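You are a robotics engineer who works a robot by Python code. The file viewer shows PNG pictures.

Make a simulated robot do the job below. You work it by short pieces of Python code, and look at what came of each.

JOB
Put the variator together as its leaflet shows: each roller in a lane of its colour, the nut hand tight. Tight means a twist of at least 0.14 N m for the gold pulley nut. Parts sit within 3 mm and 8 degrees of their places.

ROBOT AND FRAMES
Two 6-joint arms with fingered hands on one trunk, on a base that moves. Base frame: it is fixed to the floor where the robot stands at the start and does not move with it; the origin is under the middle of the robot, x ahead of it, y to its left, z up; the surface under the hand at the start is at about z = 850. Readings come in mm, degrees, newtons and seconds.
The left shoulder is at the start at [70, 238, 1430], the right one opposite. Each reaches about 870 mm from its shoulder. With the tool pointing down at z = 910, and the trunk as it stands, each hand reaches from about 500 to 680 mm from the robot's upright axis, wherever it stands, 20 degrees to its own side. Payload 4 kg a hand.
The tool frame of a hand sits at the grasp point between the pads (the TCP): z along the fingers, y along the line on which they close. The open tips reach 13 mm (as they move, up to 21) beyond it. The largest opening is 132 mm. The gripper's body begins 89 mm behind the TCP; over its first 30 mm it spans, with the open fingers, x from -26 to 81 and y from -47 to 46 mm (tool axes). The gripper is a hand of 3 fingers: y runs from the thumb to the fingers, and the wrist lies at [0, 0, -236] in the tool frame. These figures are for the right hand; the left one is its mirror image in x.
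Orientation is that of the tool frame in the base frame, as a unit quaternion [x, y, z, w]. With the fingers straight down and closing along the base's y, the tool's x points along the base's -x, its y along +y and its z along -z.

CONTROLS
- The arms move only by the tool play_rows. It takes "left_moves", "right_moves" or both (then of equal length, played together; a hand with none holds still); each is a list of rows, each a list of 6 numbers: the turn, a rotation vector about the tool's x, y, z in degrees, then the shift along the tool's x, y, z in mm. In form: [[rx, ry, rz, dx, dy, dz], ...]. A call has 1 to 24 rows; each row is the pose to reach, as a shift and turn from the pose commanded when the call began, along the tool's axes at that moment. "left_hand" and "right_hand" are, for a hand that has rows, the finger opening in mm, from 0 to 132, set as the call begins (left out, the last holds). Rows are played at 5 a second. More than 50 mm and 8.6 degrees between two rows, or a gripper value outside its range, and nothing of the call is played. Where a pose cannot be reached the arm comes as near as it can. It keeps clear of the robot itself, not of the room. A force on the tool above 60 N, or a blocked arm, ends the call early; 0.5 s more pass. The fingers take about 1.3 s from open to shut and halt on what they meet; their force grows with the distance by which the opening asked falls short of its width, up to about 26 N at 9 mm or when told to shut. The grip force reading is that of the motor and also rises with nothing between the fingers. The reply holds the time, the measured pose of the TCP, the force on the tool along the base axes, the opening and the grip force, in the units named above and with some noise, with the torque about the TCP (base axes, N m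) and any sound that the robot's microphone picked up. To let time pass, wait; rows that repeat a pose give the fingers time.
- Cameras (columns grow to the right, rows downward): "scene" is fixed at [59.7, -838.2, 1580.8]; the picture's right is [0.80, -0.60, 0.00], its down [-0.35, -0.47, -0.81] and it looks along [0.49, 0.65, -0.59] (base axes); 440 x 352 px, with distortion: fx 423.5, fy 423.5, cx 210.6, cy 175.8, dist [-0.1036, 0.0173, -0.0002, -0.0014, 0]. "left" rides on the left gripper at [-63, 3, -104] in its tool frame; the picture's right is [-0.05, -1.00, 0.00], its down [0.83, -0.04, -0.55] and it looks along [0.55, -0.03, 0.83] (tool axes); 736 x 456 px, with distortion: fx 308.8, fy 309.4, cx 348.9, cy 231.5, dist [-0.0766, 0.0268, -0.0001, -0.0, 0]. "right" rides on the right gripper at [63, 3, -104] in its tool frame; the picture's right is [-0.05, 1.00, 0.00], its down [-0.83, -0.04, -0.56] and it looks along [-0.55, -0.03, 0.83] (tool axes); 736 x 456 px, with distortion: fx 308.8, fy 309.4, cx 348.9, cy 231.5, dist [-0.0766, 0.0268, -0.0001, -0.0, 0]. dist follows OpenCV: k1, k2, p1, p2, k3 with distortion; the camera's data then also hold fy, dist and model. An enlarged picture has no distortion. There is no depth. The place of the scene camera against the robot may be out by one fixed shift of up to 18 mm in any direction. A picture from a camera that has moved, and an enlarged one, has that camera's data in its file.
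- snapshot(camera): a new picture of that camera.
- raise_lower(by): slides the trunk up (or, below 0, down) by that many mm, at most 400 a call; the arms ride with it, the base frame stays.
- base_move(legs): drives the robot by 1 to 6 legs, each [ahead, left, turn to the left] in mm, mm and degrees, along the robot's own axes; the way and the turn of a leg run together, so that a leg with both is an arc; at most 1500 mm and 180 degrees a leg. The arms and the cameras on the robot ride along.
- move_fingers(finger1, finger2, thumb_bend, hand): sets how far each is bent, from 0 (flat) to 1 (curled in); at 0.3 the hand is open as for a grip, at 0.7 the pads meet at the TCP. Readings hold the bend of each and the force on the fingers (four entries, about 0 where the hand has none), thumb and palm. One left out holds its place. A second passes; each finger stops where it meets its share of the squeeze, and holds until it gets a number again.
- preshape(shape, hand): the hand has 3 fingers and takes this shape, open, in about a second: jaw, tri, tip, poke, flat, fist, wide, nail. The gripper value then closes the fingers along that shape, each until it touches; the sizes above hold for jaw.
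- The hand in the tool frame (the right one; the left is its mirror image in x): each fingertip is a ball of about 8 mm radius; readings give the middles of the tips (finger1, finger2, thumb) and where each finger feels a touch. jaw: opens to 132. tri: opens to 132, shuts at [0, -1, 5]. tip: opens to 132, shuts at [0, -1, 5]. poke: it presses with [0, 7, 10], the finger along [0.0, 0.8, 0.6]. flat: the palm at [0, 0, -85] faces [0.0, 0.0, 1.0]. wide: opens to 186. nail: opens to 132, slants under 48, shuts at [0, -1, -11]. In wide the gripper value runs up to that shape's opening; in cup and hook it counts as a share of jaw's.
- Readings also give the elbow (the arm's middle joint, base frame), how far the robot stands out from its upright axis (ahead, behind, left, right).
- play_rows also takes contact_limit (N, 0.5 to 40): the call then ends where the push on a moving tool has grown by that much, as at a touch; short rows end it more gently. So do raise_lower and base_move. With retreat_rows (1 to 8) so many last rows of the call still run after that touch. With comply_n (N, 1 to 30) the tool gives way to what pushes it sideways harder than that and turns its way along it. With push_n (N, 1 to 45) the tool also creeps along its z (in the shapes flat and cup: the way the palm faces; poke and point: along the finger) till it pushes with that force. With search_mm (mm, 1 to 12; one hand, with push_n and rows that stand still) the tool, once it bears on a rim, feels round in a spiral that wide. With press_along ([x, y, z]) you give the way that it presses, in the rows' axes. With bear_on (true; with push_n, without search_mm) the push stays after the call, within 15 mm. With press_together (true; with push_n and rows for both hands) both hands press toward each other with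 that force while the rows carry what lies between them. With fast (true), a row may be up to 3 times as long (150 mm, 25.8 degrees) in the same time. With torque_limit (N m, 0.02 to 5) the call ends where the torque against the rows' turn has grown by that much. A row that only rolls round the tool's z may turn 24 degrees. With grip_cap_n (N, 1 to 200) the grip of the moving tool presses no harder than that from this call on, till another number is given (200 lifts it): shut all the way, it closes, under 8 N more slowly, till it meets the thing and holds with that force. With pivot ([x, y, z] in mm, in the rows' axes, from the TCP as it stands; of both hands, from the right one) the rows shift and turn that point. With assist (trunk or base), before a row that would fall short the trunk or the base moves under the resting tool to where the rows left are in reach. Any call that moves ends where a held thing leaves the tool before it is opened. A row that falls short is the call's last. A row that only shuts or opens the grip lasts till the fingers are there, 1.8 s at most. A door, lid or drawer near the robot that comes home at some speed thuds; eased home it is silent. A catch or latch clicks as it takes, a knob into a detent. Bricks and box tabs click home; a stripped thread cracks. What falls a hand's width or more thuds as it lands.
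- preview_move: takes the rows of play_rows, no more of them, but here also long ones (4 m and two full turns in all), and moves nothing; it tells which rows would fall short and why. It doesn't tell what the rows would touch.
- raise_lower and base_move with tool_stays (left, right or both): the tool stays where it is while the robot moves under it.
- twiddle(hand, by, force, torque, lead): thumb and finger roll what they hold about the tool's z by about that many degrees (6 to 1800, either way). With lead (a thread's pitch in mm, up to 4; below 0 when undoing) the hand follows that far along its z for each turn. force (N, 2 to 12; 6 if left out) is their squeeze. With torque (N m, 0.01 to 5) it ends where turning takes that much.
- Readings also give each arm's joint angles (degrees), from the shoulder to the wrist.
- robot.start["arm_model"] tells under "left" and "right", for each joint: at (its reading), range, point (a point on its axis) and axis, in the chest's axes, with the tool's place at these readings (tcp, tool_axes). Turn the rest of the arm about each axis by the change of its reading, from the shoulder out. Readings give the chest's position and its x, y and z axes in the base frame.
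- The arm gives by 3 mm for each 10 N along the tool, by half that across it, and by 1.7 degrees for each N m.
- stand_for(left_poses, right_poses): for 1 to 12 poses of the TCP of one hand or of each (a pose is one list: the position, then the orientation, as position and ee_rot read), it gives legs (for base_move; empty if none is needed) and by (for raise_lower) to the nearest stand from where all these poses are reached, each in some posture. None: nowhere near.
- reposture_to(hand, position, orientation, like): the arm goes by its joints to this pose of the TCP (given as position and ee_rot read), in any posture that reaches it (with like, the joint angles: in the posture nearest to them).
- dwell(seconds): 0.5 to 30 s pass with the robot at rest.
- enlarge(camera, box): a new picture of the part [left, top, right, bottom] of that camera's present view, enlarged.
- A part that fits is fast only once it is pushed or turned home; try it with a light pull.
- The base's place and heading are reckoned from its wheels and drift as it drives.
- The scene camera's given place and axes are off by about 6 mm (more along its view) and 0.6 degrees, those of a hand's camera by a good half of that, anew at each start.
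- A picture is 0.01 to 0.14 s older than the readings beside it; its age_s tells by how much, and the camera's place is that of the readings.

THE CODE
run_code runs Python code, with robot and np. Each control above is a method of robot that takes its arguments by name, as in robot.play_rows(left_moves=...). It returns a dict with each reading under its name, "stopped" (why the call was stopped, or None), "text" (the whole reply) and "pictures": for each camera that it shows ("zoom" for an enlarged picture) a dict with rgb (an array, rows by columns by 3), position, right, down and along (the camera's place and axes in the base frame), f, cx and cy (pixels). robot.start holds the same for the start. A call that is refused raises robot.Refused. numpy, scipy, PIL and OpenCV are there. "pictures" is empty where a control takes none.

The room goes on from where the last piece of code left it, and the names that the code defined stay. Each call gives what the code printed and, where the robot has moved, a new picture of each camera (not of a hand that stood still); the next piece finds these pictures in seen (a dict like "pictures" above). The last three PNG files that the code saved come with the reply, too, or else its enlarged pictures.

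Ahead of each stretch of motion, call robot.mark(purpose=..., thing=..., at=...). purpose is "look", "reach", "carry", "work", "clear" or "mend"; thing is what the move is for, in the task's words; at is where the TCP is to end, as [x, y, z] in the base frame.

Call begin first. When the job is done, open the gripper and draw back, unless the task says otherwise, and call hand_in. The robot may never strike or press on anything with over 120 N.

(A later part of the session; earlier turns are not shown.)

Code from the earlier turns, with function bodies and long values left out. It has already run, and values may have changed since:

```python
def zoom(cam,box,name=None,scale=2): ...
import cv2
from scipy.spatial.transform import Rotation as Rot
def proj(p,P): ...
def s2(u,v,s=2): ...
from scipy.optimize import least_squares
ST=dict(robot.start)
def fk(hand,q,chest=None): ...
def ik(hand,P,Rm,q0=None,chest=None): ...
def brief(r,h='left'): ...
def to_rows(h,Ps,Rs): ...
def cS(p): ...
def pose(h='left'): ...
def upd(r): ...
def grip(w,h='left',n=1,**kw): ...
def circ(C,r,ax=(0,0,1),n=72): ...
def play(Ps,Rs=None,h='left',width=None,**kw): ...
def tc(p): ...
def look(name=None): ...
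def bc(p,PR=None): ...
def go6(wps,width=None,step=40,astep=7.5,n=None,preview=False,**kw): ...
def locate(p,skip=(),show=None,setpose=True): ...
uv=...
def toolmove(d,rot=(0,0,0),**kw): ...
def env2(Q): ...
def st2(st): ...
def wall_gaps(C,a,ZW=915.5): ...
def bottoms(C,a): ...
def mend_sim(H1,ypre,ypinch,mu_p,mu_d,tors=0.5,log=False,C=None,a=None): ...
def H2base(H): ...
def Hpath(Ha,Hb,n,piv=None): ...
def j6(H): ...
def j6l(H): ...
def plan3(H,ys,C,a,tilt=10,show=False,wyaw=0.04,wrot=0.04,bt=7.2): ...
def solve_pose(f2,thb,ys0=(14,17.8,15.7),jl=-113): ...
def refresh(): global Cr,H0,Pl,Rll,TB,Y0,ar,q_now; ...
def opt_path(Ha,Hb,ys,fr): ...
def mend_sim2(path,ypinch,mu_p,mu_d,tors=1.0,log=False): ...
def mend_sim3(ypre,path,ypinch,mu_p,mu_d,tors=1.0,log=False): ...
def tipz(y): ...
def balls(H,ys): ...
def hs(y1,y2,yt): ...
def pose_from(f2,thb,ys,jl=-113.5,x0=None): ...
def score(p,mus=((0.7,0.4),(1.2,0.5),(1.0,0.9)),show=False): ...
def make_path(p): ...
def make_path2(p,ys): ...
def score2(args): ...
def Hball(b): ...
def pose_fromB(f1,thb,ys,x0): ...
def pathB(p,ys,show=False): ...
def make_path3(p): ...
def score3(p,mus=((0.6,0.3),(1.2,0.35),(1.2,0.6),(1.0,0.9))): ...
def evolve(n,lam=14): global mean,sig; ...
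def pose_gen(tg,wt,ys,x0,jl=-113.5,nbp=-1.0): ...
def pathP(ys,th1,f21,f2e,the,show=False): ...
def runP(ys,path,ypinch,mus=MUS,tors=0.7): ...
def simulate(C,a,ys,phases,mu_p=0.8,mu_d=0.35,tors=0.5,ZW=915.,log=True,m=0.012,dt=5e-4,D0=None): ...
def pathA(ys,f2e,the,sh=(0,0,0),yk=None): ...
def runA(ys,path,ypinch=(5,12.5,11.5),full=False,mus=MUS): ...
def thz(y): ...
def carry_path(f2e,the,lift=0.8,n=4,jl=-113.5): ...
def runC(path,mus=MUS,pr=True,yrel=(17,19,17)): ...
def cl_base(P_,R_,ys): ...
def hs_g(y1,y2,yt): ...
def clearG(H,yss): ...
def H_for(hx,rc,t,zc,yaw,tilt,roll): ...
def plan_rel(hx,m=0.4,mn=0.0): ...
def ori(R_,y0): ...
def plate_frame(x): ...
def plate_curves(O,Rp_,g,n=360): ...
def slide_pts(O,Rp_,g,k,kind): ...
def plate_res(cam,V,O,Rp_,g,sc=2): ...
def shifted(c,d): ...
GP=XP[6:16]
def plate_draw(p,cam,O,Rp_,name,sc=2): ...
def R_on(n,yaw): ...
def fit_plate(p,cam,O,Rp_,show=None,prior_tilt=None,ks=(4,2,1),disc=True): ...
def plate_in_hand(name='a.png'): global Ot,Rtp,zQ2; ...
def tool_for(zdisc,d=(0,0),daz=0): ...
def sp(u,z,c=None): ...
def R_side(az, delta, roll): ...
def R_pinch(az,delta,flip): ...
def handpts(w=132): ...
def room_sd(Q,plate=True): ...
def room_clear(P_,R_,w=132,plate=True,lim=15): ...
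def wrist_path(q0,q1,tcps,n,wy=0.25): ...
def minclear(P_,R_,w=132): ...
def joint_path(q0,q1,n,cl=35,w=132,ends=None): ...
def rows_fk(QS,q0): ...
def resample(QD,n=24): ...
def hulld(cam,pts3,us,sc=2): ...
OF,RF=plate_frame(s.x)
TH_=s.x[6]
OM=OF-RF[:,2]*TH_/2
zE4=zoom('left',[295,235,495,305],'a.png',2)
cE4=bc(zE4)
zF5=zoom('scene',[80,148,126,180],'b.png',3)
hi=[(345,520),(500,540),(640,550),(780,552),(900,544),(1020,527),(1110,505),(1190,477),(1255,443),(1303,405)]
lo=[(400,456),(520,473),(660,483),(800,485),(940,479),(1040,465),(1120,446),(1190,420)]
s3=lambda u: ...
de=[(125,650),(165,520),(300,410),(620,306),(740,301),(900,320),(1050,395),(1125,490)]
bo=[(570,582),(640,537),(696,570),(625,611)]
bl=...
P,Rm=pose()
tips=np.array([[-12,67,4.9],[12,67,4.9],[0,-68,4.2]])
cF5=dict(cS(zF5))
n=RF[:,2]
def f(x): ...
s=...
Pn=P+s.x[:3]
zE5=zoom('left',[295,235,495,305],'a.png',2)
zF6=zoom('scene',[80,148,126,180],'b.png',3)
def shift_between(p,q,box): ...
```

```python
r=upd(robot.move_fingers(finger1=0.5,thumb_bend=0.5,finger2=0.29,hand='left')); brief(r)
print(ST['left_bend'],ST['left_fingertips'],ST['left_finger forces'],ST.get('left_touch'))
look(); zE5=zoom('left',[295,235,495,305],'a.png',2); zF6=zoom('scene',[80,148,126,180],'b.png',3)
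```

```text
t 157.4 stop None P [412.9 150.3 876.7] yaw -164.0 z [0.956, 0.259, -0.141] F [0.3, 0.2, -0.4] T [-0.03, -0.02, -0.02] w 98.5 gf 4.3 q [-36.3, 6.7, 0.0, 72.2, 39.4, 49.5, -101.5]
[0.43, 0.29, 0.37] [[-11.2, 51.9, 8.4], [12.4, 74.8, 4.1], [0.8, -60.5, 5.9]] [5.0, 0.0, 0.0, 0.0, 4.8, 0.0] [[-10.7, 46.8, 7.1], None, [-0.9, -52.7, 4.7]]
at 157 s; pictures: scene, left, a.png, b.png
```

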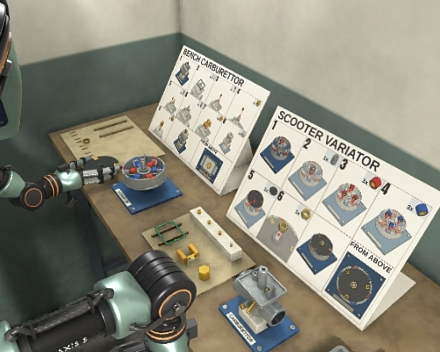

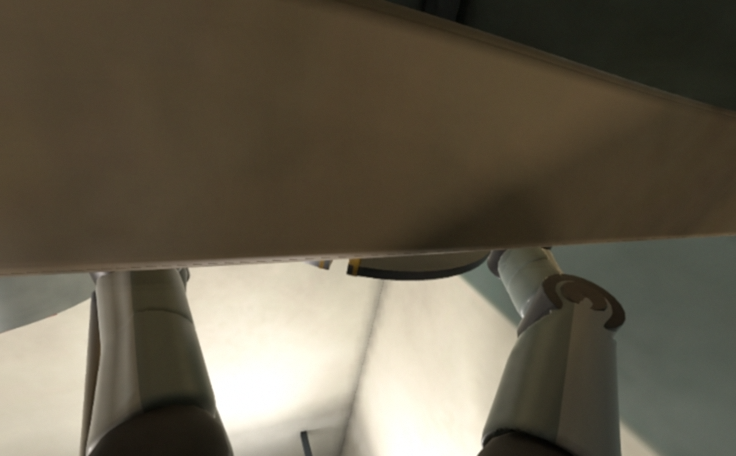

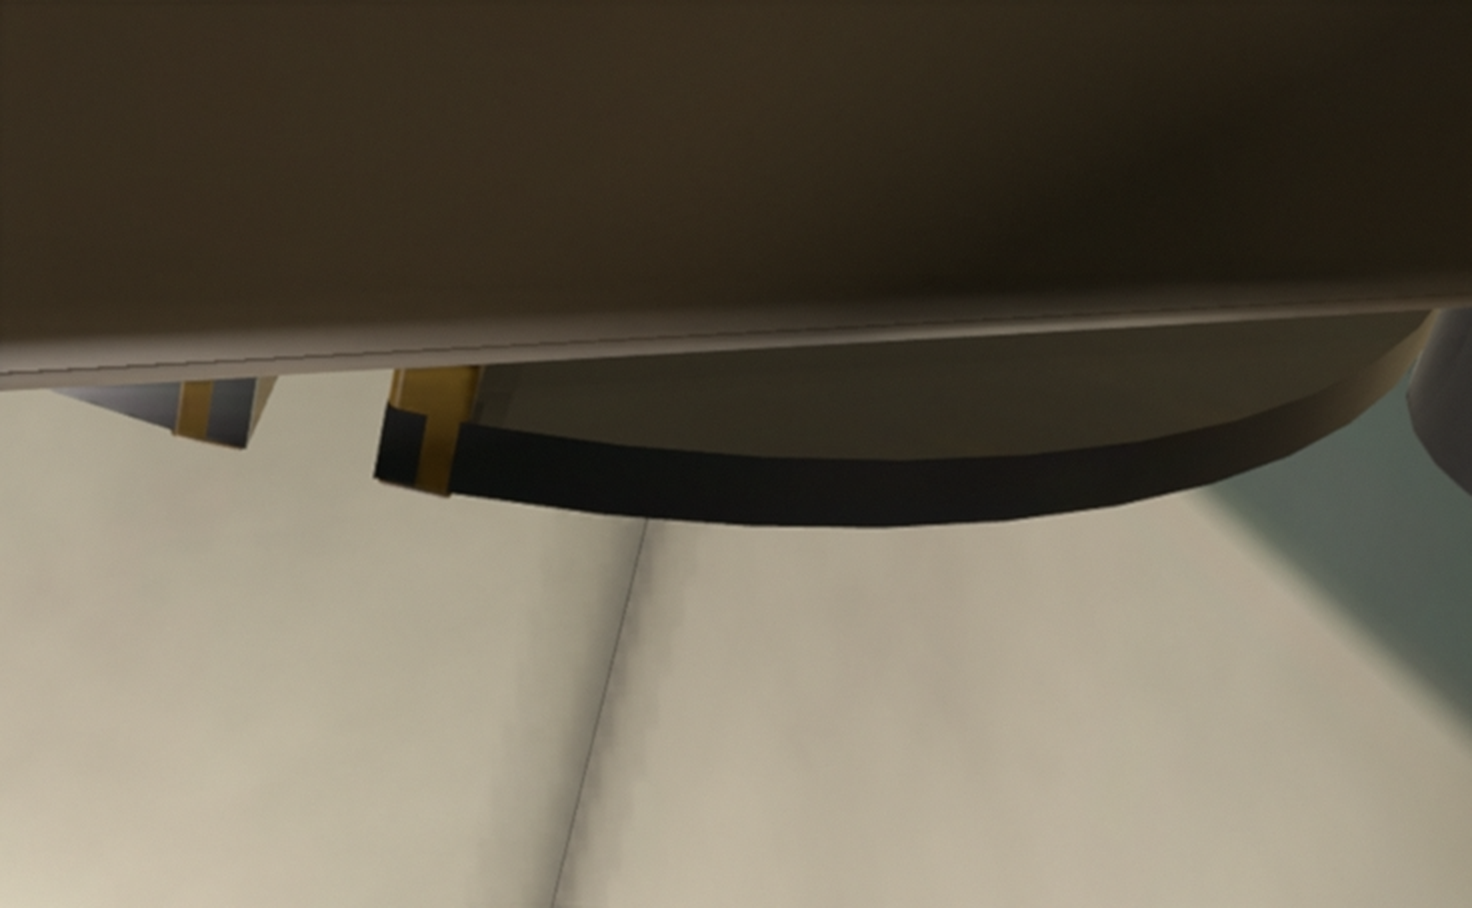

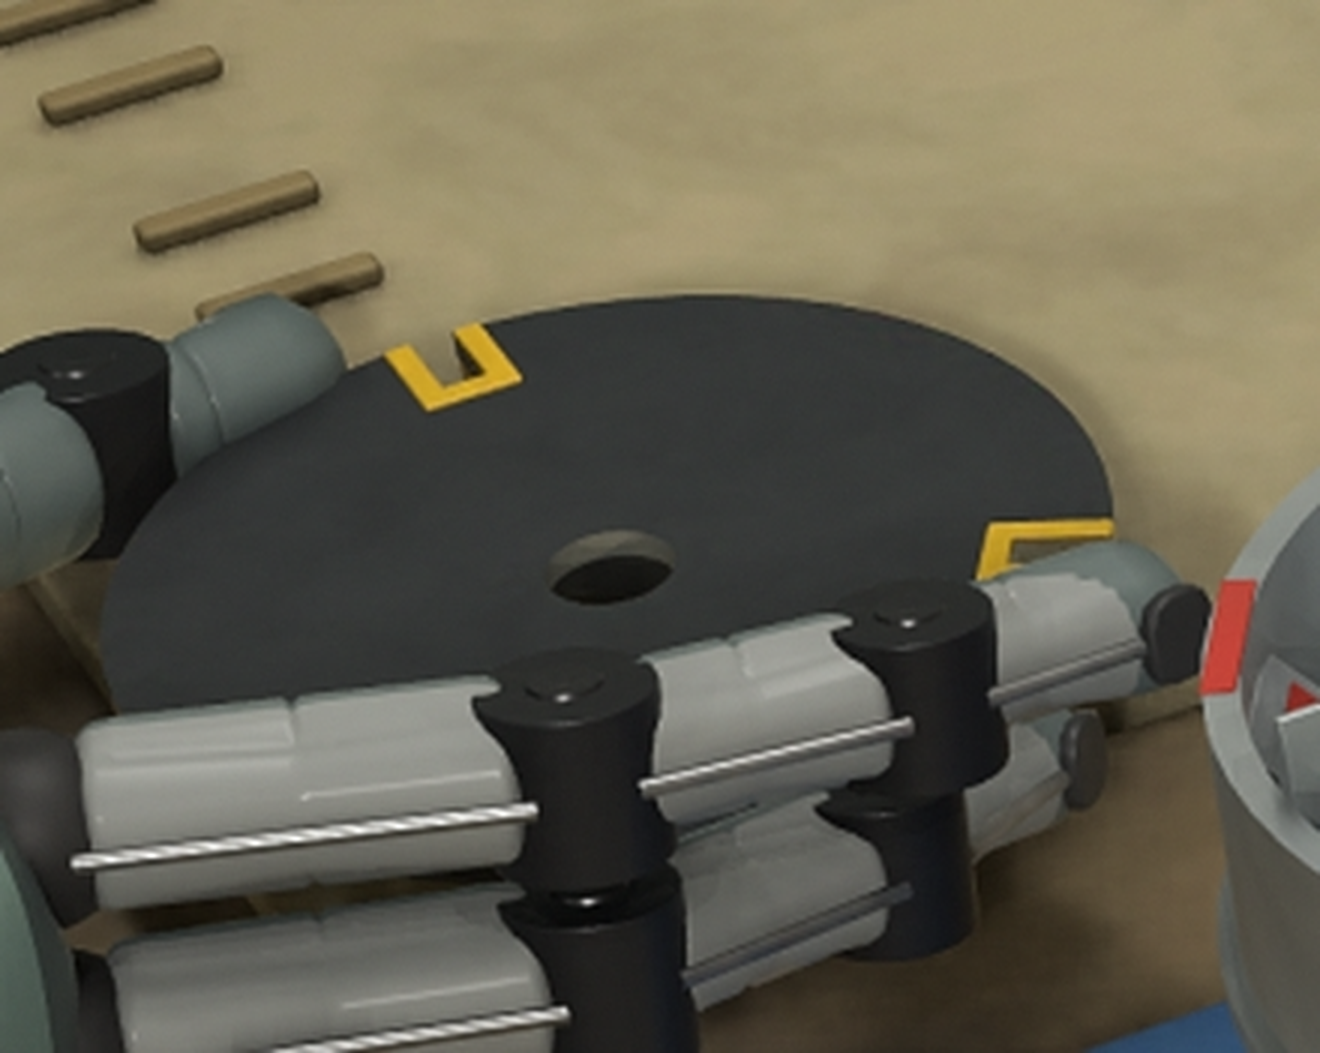

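```python
import inspect, time
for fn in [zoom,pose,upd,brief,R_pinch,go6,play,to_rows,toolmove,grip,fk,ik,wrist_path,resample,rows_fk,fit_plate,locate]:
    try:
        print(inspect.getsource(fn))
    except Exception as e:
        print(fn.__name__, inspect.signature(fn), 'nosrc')
print(ST.keys())
print(GP)
```

```text
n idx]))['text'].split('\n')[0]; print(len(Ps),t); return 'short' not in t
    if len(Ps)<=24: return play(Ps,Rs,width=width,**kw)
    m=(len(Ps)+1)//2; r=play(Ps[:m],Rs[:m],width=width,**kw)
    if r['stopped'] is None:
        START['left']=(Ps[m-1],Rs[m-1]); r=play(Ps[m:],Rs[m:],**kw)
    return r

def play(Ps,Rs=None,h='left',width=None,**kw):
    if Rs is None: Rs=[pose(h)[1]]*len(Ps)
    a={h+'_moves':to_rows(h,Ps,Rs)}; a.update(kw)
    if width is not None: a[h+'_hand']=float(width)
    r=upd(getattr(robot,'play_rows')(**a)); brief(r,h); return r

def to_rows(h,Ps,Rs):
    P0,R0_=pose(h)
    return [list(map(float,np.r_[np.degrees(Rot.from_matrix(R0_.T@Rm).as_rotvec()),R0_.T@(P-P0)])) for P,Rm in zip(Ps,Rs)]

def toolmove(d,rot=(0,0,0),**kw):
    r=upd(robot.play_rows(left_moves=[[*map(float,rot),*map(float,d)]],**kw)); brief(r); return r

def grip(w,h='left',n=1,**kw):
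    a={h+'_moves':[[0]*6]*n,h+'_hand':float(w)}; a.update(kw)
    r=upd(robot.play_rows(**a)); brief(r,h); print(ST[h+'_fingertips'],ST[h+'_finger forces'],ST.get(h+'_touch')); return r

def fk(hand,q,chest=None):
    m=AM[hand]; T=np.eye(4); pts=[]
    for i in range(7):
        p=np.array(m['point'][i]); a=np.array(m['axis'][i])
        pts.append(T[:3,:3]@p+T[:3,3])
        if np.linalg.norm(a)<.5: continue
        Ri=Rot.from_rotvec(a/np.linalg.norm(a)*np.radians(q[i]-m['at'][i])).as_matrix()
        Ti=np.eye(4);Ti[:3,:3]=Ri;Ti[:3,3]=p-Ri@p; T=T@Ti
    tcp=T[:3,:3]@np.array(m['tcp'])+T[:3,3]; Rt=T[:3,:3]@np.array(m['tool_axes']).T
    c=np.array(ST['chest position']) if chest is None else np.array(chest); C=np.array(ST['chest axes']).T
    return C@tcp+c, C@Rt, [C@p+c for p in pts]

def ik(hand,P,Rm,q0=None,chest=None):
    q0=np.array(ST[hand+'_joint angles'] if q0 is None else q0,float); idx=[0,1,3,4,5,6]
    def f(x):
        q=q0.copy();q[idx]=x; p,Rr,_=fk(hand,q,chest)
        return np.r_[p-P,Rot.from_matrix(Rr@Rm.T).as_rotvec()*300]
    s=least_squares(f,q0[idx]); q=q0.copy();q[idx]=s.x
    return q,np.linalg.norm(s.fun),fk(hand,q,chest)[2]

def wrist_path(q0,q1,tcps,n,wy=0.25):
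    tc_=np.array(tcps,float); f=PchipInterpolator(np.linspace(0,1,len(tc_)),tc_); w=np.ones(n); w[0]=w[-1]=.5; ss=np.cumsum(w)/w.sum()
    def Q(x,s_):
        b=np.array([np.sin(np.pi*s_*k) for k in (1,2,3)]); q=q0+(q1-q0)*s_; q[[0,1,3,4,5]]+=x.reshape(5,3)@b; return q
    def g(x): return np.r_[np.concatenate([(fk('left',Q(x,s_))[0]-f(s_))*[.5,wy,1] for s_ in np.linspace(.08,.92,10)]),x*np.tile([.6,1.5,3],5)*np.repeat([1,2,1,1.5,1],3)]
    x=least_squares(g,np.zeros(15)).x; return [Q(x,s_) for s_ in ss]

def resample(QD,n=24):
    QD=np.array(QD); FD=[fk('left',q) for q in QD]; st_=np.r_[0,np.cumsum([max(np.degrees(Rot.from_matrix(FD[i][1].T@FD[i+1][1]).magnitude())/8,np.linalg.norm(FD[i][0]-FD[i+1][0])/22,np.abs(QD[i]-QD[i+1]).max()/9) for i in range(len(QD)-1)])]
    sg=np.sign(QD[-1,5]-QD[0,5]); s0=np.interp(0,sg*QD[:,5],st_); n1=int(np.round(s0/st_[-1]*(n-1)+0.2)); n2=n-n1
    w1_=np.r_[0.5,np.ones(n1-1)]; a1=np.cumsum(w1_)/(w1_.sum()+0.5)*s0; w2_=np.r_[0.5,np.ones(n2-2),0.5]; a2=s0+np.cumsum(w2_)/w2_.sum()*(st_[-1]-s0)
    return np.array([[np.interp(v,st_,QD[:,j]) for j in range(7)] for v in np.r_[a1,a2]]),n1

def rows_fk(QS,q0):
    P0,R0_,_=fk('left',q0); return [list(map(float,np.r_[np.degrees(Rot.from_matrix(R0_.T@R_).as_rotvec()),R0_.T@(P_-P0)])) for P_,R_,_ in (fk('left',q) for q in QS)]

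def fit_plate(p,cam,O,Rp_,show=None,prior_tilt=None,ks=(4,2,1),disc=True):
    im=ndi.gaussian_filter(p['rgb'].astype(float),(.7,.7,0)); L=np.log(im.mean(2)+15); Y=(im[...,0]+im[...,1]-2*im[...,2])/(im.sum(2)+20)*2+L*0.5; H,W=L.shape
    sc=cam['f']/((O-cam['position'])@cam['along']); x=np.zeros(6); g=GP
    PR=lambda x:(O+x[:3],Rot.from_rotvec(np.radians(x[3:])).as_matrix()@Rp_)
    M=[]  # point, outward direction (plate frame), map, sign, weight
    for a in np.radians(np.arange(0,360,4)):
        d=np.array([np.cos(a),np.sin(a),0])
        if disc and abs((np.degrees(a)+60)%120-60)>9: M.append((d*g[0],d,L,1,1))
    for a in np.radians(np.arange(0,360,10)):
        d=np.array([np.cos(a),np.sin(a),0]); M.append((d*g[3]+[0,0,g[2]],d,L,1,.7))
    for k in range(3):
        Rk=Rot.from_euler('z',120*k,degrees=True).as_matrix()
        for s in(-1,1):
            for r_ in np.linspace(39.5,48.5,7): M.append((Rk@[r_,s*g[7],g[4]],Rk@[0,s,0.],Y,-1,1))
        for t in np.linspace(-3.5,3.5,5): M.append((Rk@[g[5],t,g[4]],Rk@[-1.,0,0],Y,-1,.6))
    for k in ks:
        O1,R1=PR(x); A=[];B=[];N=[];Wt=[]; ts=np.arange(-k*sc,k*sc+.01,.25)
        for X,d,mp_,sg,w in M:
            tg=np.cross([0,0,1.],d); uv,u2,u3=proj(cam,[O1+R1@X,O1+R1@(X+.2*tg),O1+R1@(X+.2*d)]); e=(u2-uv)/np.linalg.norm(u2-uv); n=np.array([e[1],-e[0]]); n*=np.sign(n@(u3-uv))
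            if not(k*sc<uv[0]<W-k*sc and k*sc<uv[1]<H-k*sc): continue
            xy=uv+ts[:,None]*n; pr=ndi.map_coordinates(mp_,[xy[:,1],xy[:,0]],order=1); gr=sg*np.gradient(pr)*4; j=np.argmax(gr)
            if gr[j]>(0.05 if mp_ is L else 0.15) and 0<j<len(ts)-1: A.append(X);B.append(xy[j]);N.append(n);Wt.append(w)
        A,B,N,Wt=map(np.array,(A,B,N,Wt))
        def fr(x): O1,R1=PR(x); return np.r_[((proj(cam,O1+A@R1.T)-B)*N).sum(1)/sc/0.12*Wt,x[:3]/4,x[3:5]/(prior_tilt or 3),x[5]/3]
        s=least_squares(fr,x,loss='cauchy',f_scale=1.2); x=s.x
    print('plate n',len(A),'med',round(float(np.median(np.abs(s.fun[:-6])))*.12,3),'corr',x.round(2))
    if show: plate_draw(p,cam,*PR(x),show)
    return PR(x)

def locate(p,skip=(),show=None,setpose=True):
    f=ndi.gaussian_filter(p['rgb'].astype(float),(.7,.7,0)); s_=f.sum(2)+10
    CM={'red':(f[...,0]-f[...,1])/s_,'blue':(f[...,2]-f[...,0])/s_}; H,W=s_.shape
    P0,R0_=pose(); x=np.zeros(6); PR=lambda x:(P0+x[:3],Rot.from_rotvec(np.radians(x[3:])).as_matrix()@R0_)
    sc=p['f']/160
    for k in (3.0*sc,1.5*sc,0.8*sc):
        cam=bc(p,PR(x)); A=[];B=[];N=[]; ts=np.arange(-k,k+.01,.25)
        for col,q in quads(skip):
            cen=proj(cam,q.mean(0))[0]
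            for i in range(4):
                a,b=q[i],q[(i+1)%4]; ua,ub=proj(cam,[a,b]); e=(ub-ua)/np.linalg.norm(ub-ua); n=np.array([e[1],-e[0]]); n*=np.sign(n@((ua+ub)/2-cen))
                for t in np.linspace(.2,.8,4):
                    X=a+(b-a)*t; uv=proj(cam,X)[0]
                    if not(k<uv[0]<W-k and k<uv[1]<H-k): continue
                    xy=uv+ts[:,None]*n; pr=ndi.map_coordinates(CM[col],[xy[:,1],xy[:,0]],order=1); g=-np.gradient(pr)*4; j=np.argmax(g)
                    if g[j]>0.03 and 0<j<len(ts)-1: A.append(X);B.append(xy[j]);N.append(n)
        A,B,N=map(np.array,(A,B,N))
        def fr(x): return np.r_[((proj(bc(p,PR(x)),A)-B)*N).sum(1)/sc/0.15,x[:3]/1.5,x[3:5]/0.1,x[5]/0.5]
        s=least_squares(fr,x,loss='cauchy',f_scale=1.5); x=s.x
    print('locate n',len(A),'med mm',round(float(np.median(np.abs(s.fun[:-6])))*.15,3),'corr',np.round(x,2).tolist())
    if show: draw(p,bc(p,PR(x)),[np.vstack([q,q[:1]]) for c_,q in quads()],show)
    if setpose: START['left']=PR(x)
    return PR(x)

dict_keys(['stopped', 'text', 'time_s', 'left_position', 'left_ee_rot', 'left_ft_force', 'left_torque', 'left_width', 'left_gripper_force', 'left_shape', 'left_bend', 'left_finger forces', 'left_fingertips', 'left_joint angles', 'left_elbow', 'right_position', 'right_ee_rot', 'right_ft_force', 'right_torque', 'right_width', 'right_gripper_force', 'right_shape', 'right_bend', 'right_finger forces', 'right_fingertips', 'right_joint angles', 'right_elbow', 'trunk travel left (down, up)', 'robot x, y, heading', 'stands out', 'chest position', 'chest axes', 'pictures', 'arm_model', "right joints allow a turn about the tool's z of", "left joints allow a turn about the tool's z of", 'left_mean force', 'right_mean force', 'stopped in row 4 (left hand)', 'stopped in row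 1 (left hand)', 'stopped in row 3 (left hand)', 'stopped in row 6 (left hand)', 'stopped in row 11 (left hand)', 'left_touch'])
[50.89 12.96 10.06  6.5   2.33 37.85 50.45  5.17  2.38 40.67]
at 157 s; pictures: none, as the robot has not moved
```

```python
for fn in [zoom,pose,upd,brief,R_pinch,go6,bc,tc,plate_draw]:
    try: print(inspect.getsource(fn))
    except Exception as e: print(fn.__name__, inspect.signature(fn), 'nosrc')
r=upd(robot.snapshot(camera='left')); print(r['text'])
from PIL import Image
Image.fromarray(r['pictures']['left']['rgb']).resize((1472,912),Image.LANCZOS).save('a_left.png')
uv=proj(cS,[OM])[0]; print(uv)
z_=zoom('scene',[int(uv[0]-40),int(uv[1]-35),int(uv[0]+40),int(uv[1]+29)],'a_scene.png')
```

```text
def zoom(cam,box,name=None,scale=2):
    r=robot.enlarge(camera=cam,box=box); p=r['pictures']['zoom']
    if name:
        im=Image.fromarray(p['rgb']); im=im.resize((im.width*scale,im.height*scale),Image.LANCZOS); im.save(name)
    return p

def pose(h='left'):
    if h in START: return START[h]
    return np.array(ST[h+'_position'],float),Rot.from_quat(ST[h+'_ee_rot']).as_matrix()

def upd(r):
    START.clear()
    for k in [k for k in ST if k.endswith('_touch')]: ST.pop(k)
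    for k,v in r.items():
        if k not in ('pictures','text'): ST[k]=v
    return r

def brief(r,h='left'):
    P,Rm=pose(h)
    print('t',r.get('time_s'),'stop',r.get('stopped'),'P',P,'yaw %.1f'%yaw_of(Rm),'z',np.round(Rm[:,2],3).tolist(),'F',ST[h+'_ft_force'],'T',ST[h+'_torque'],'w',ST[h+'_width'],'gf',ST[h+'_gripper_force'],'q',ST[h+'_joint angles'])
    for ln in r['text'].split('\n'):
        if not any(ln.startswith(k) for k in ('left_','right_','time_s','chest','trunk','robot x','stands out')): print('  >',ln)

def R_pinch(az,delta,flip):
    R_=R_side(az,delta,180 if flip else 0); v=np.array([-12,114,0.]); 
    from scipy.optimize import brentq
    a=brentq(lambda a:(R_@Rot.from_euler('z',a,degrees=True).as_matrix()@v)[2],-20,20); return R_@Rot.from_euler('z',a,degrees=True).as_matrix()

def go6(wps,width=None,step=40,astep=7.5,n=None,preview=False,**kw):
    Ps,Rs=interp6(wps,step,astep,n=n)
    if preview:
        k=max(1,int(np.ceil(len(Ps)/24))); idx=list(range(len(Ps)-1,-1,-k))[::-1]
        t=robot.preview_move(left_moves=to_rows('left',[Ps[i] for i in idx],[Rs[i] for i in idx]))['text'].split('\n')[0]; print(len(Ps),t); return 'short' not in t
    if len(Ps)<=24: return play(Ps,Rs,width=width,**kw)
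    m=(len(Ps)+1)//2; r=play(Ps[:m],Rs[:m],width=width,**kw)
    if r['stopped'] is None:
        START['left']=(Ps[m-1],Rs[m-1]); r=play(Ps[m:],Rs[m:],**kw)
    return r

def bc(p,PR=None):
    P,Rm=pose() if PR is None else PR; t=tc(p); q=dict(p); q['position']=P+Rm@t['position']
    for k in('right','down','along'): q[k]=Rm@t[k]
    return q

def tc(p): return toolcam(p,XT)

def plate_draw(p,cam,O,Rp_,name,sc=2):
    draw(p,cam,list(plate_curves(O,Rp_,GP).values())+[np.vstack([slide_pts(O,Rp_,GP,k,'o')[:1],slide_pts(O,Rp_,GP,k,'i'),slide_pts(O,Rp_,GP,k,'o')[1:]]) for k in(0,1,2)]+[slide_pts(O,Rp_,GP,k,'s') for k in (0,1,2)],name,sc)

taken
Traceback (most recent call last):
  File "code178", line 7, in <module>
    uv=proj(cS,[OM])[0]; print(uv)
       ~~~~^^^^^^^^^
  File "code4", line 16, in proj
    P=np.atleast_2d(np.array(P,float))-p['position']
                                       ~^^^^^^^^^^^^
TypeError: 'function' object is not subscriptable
at 157 s; pictures: a_left.png
```

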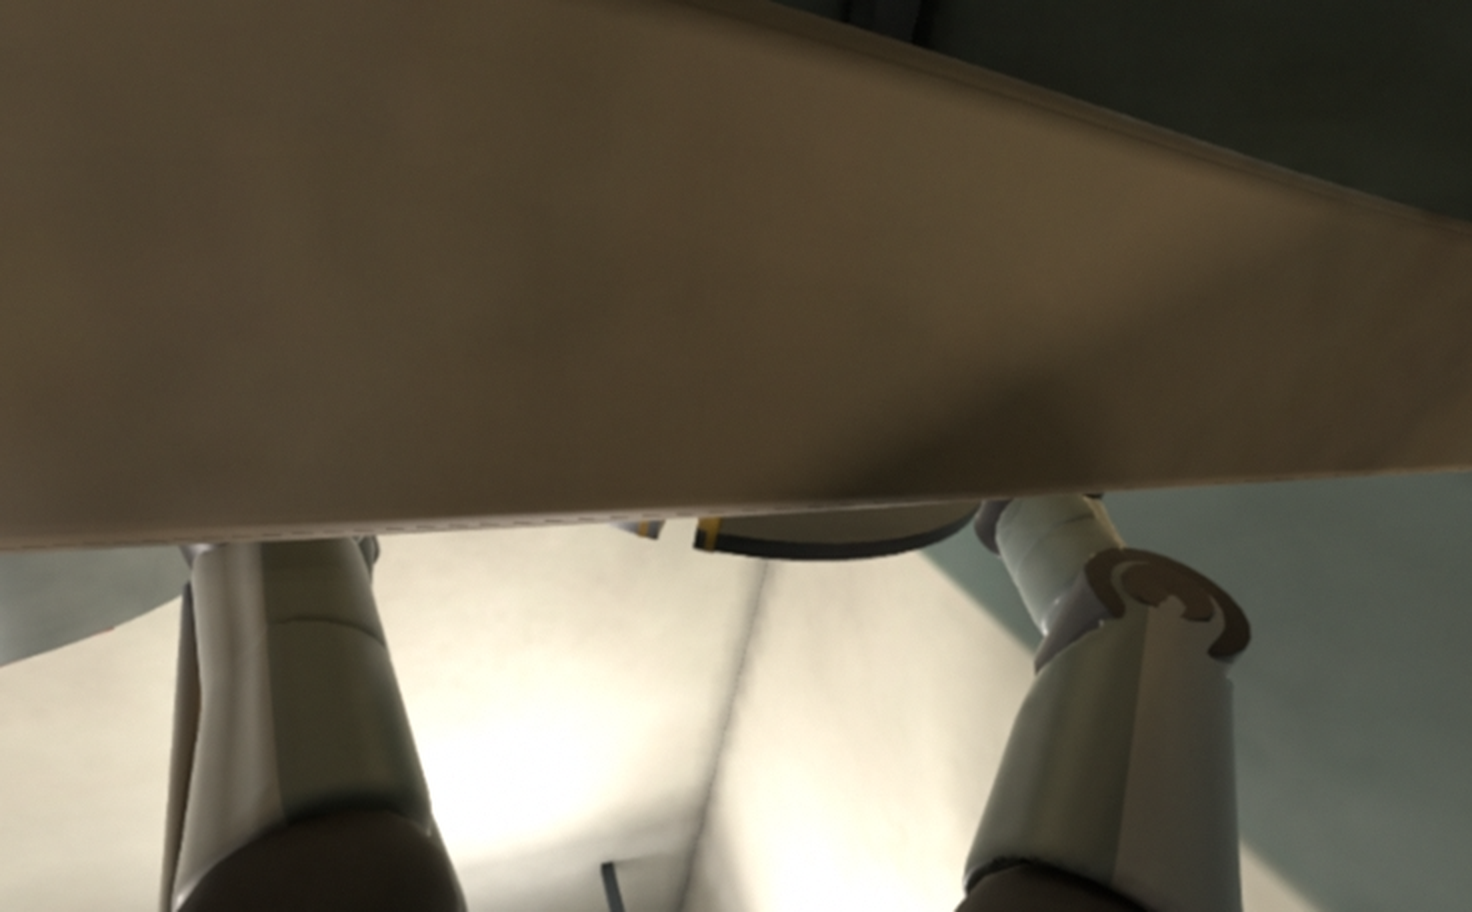

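```python
for k in ST:
    if k.startswith('left'): print(k,ST[k])
z_=zoom('scene',[0,0,440,352])
uv=proj(cS(z_),[OM])[0]; print(uv, z_['rgb'].shape)
Image.fromarray(z_['rgb']).save('a_scene.png')
```

```text
left_position [412.9, 150.3, 876.7]
left_ee_rot [0.742, 0.138, 0.653, -0.053]
left_ft_force [0.3, 0.2, -0.4]
left_torque [-0.03, -0.02, -0.02]
left_width 98.5
left_gripper_force 4.3
left_shape fingers
left_bend [0.43, 0.29, 0.37]
left_finger forces [5.0, 0.0, 0.0, 0.0, 4.8, 0.0]
left_fingertips [[-11.2, 51.9, 8.4], [12.4, 74.8, 4.1], [0.8, -60.5, 5.9]]
left_joint angles [-36.3, 6.7, 0.0, 72.2, 39.4, 49.5, -101.5]
left_elbow [25.6, 107.2, 1180.1]
left joints allow a turn about the tool's z of [70.0, -270.0]
left_mean force [0.1, -0.5, 0.32]
[106.66 165.56] (351, 440, 3)
at 157 s; pictures: a_scene.png
```

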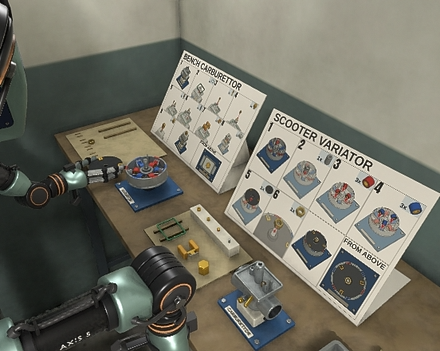

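```python
z_=zoom('scene',[70,135,140,191]); print(z_['rgb'].shape)
Image.fromarray(z_['rgb']).resize((1320,1056),Image.LANCZOS).save('a_scene.png')
z2=zoom('scene',[215,165,330,275]); Image.fromarray(z2['rgb']).resize((z2['rgb'].shape[1]*3,z2['rgb'].shape[0]*3),Image.LANCZOS).save('a_leaf.png')
```

```text
(351, 440, 3)
at 157 s; pictures: a_scene.png, a_leaf.png
```

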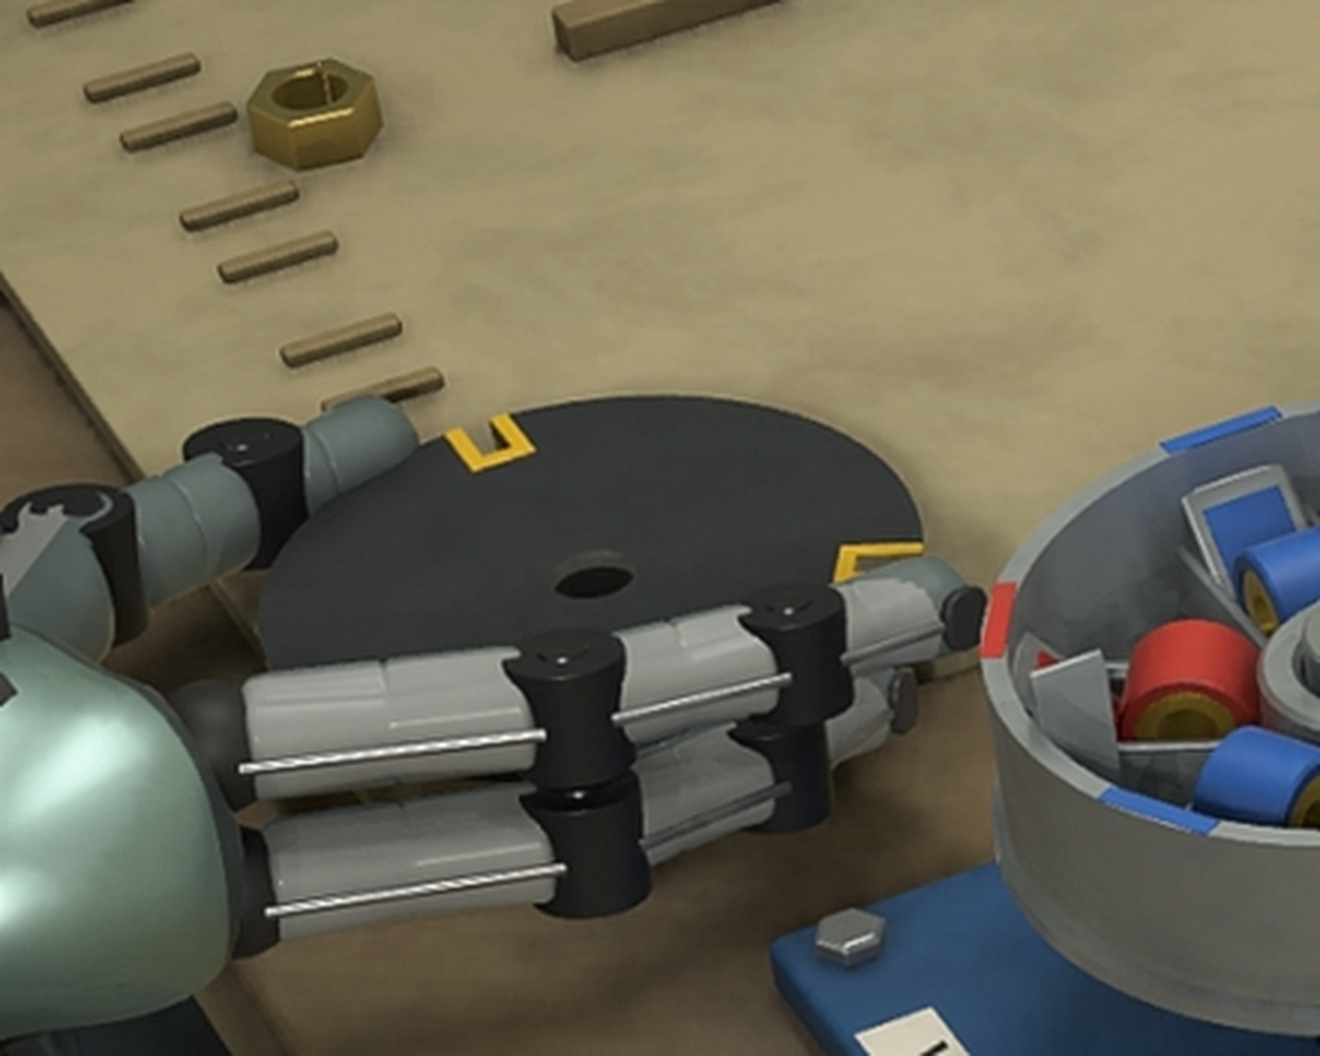

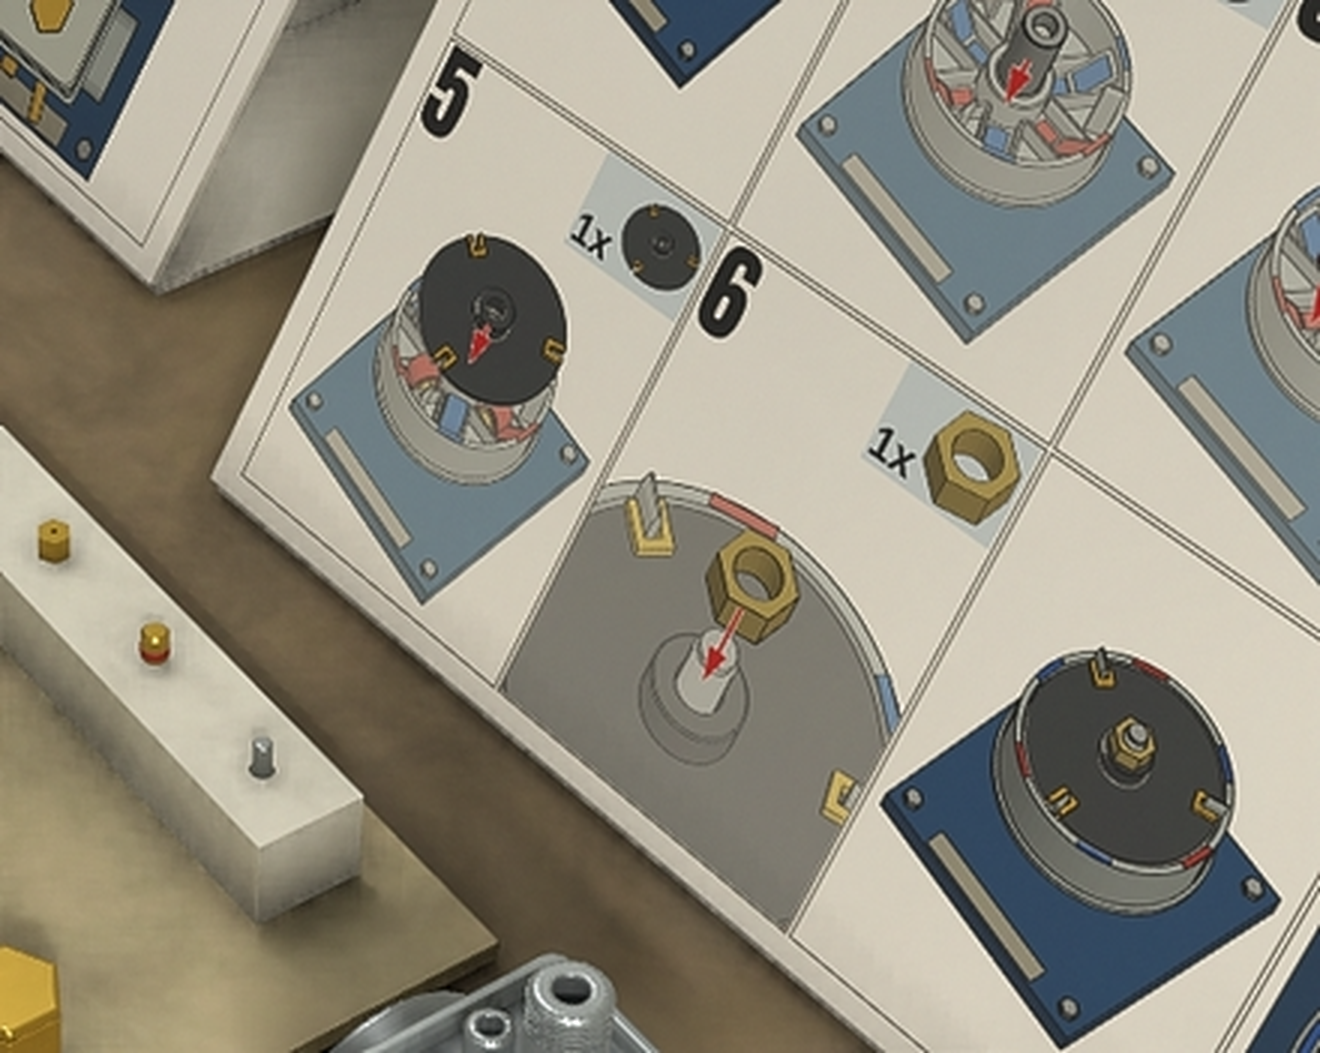

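```python
robot.mark(purpose='mend',thing='ramp plate',at=[413,150,877])
r=upd(robot.play_rows(left_moves=[[0]*6],grip_cap_n=200)); brief(r)
print(ST['left_fingertips'],ST['left_finger forces'],ST.get('left_touch'),ST['left_bend'])
```

```text
t 157.7 stop None P [412.9 150.4 876.7] yaw -164.2 z [0.956, 0.256, -0.142] F [0.5, 0.2, 0.7] T [-0.03, -0.05, -0.01] w 98.2 gf 5.8 q [-36.3, 6.7, 0.0, 72.1, 39.4, 49.5, -101.5]
  > left joints allow a turn about the tool's z of: [70.0, -270.0]
[[-11.2, 51.9, 8.4], [12.4, 74.8, 4.1], [0.8, -60.5, 5.9]] [5.4, 0.0, 0.1, 0.0, 5.1, 0.0] [[-10.5, 46.6, 7.2], None, [-1.3, -53.0, 4.6]] [0.43, 0.29, 0.37]
at 158 s; pictures: scene
```

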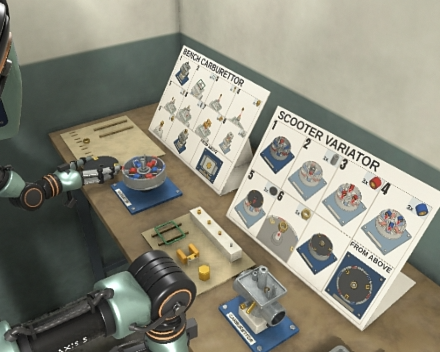

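```python
r=upd(robot.move_fingers(finger1=0.5,thumb_bend=0.5,hand='left')); brief(r)
print(ST['left_fingertips'],ST['left_finger forces'],ST.get('left_touch'),ST['left_bend'])
z_=zoom('scene',[70,135,140,191]); Image.fromarray(z_['rgb']).resize((1320,1056),Image.LANCZOS).save('a_scene.png')
```

```text
t 158.6 stop None P [412.8 150.4 876.5] yaw -164.2 z [0.956, 0.256, -0.142] F [1.0, -0.3, -0.3] T [0.02, -0.05, 0.04] w 97.9 gf 5.5 q [-36.3, 6.7, 0.0, 72.1, 39.4, 49.4, -101.5]
[[-11.0, 53.8, 5.5], [12.4, 74.8, 4.1], [-0.7, -58.4, 5.1]] [5.8, 0.1, 0.0, 0.2, 5.4, 0.0] [[-10.9, 47.5, 4.8], None, [-0.9, -52.6, 4.8]] [0.42, 0.29, 0.37]
at 159 s; pictures: scene, a_scene.png
```

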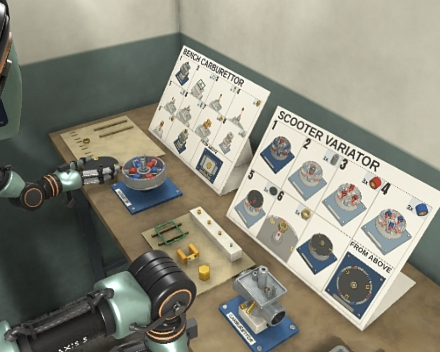

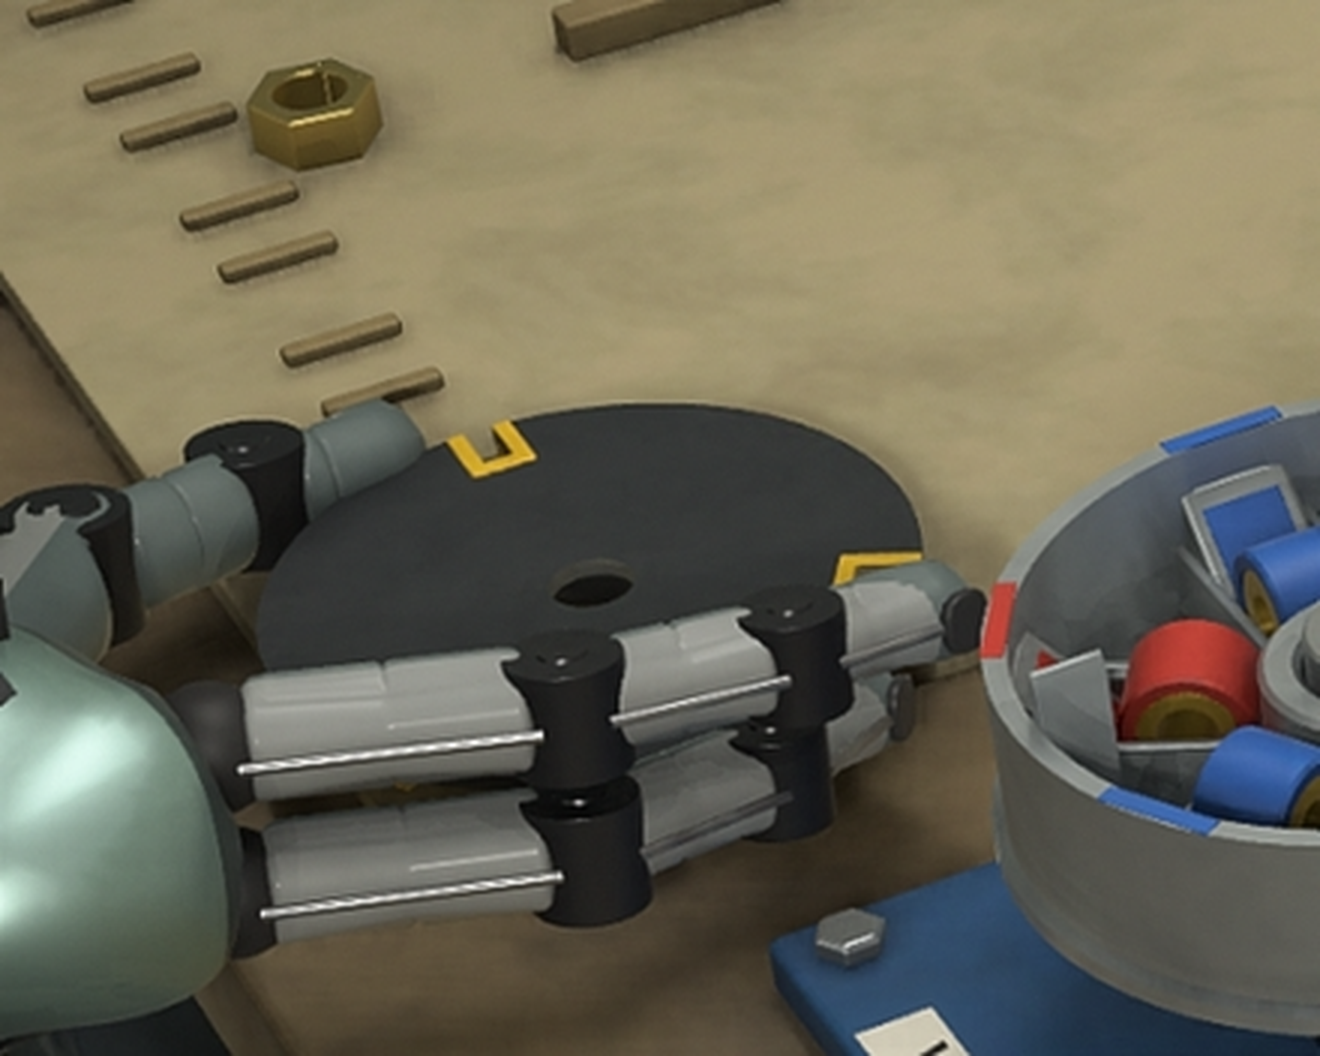

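```python
r=upd(robot.move_fingers(finger1=0.7,thumb_bend=0.7,hand='left')); brief(r)
print(ST['left_fingertips'],ST['left_finger forces'],ST.get('left_touch'),ST['left_bend'])
z_=zoom('scene',[70,135,140,191]); Image.fromarray(z_['rgb']).resize((1320,1056),Image.LANCZOS).save('a_scene.png')
```

```text
t 159.5 stop None P [412.9 150.5 876.5] yaw -164.3 z [0.957, 0.255, -0.14] F [0.7, -0.3, -0.3] T [0.01, 0.0, 0.0] w 97.1 gf 7.8 q [-36.3, 6.7, 0.0, 72.1, 39.4, 49.5, -101.5]
[[-13.0, 53.1, 5.4], [12.4, 74.8, 4.1], [-0.7, -58.4, 5.1]] [8.5, 0.0, 0.0, 0.1, 8.6, 0.0] [[-11.3, 47.5, 3.8], None, [-1.4, -51.9, 3.0]] [0.43, 0.29, 0.38]
at 160 s; pictures: scene, a_scene.png
```

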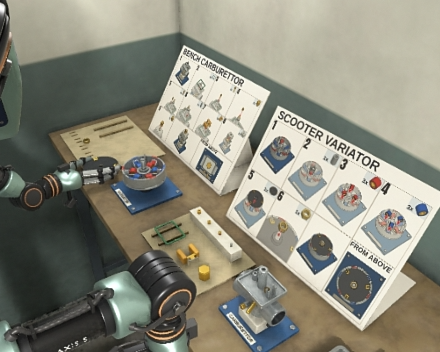

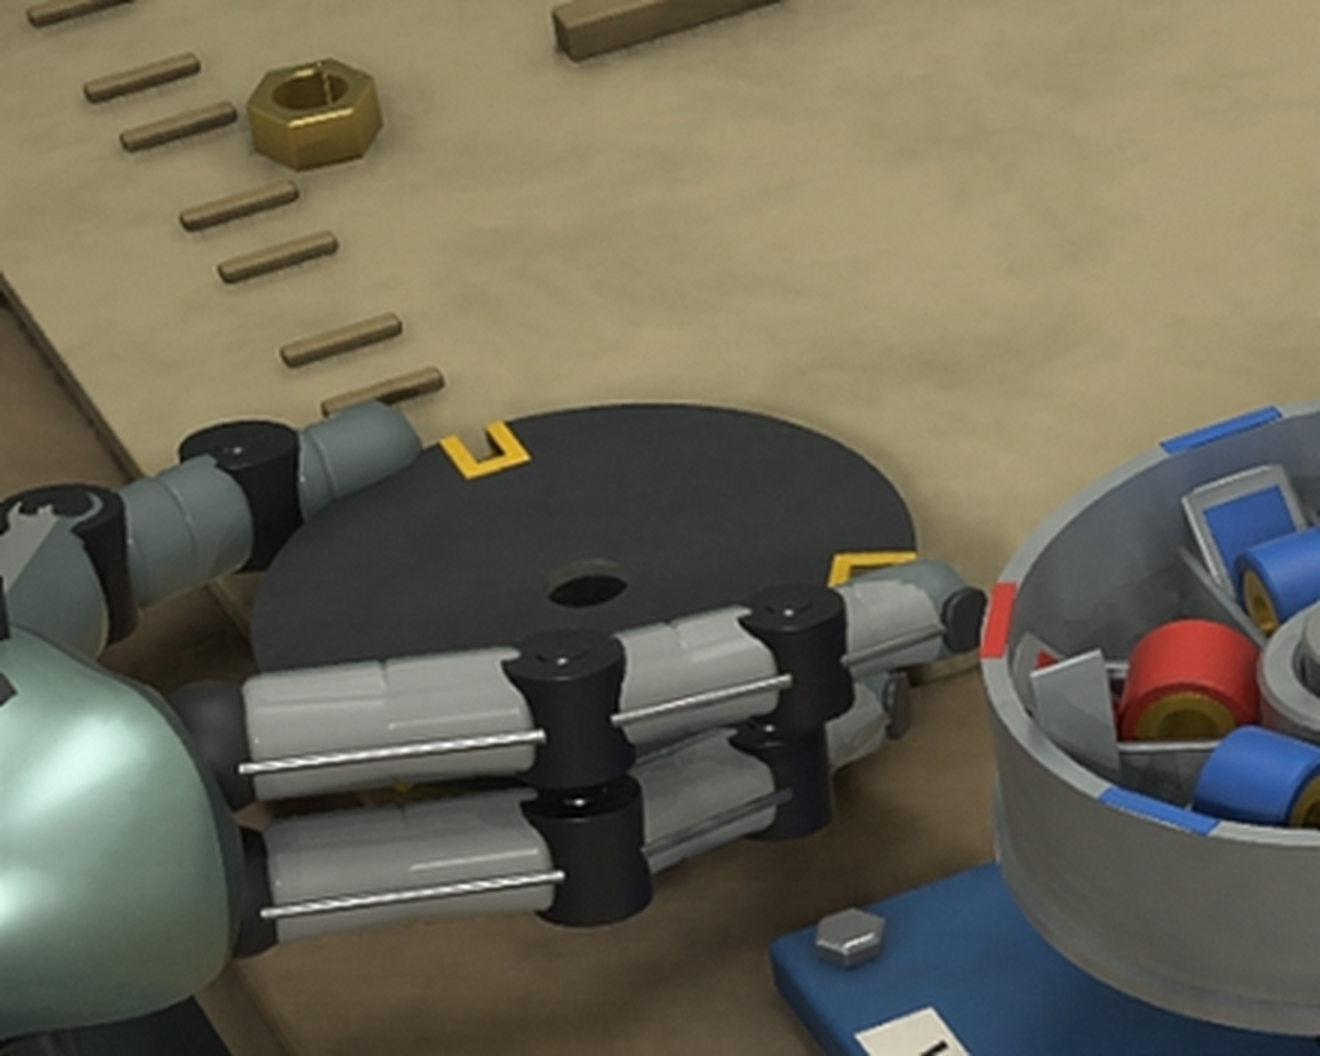

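```python
zA=zoom('scene',[70,135,140,191])
P0,R0_=pose()
robot.mark(purpose='mend',thing='ramp plate',at=[413,150,891])
r=play([P0+[0,0,d] for d in (1.5,4.5,8.5,12,14)])
print(ST['left_fingertips'],ST['left_finger forces'],ST.get('left_touch'),ST['left_bend'])
z_=zoom('scene',[70,135,140,191]); Image.fromarray(z_['rgb']).resize((1320,1056),Image.LANCZOS).save('a_scene.png')
```

```text
t 160.9 stop None P [413.2 150.2 891.3] yaw -164.2 z [0.956, 0.256, -0.142] F [-0.9, -1.0, -2.2] T [0.01, -0.02, -0.02] w 96.8 gf 8.9 q [-38.8, 7.1, 0.0, 77.2, 41.5, 47.6, -103.9]
  > left joints allow a turn about the tool's z of: [70.0, -270.0]
[[-13.0, 53.1, 5.4], [12.4, 74.8, 4.1], [-0.7, -58.4, 5.1]] [8.4, 0.0, 0.0, 0.0, 8.5, 0.0] [[-11.8, 48.0, 3.6], None, [-0.5, -52.5, 3.3]] [0.43, 0.29, 0.38]
at 161 s; pictures: scene, left, a_scene.png
```

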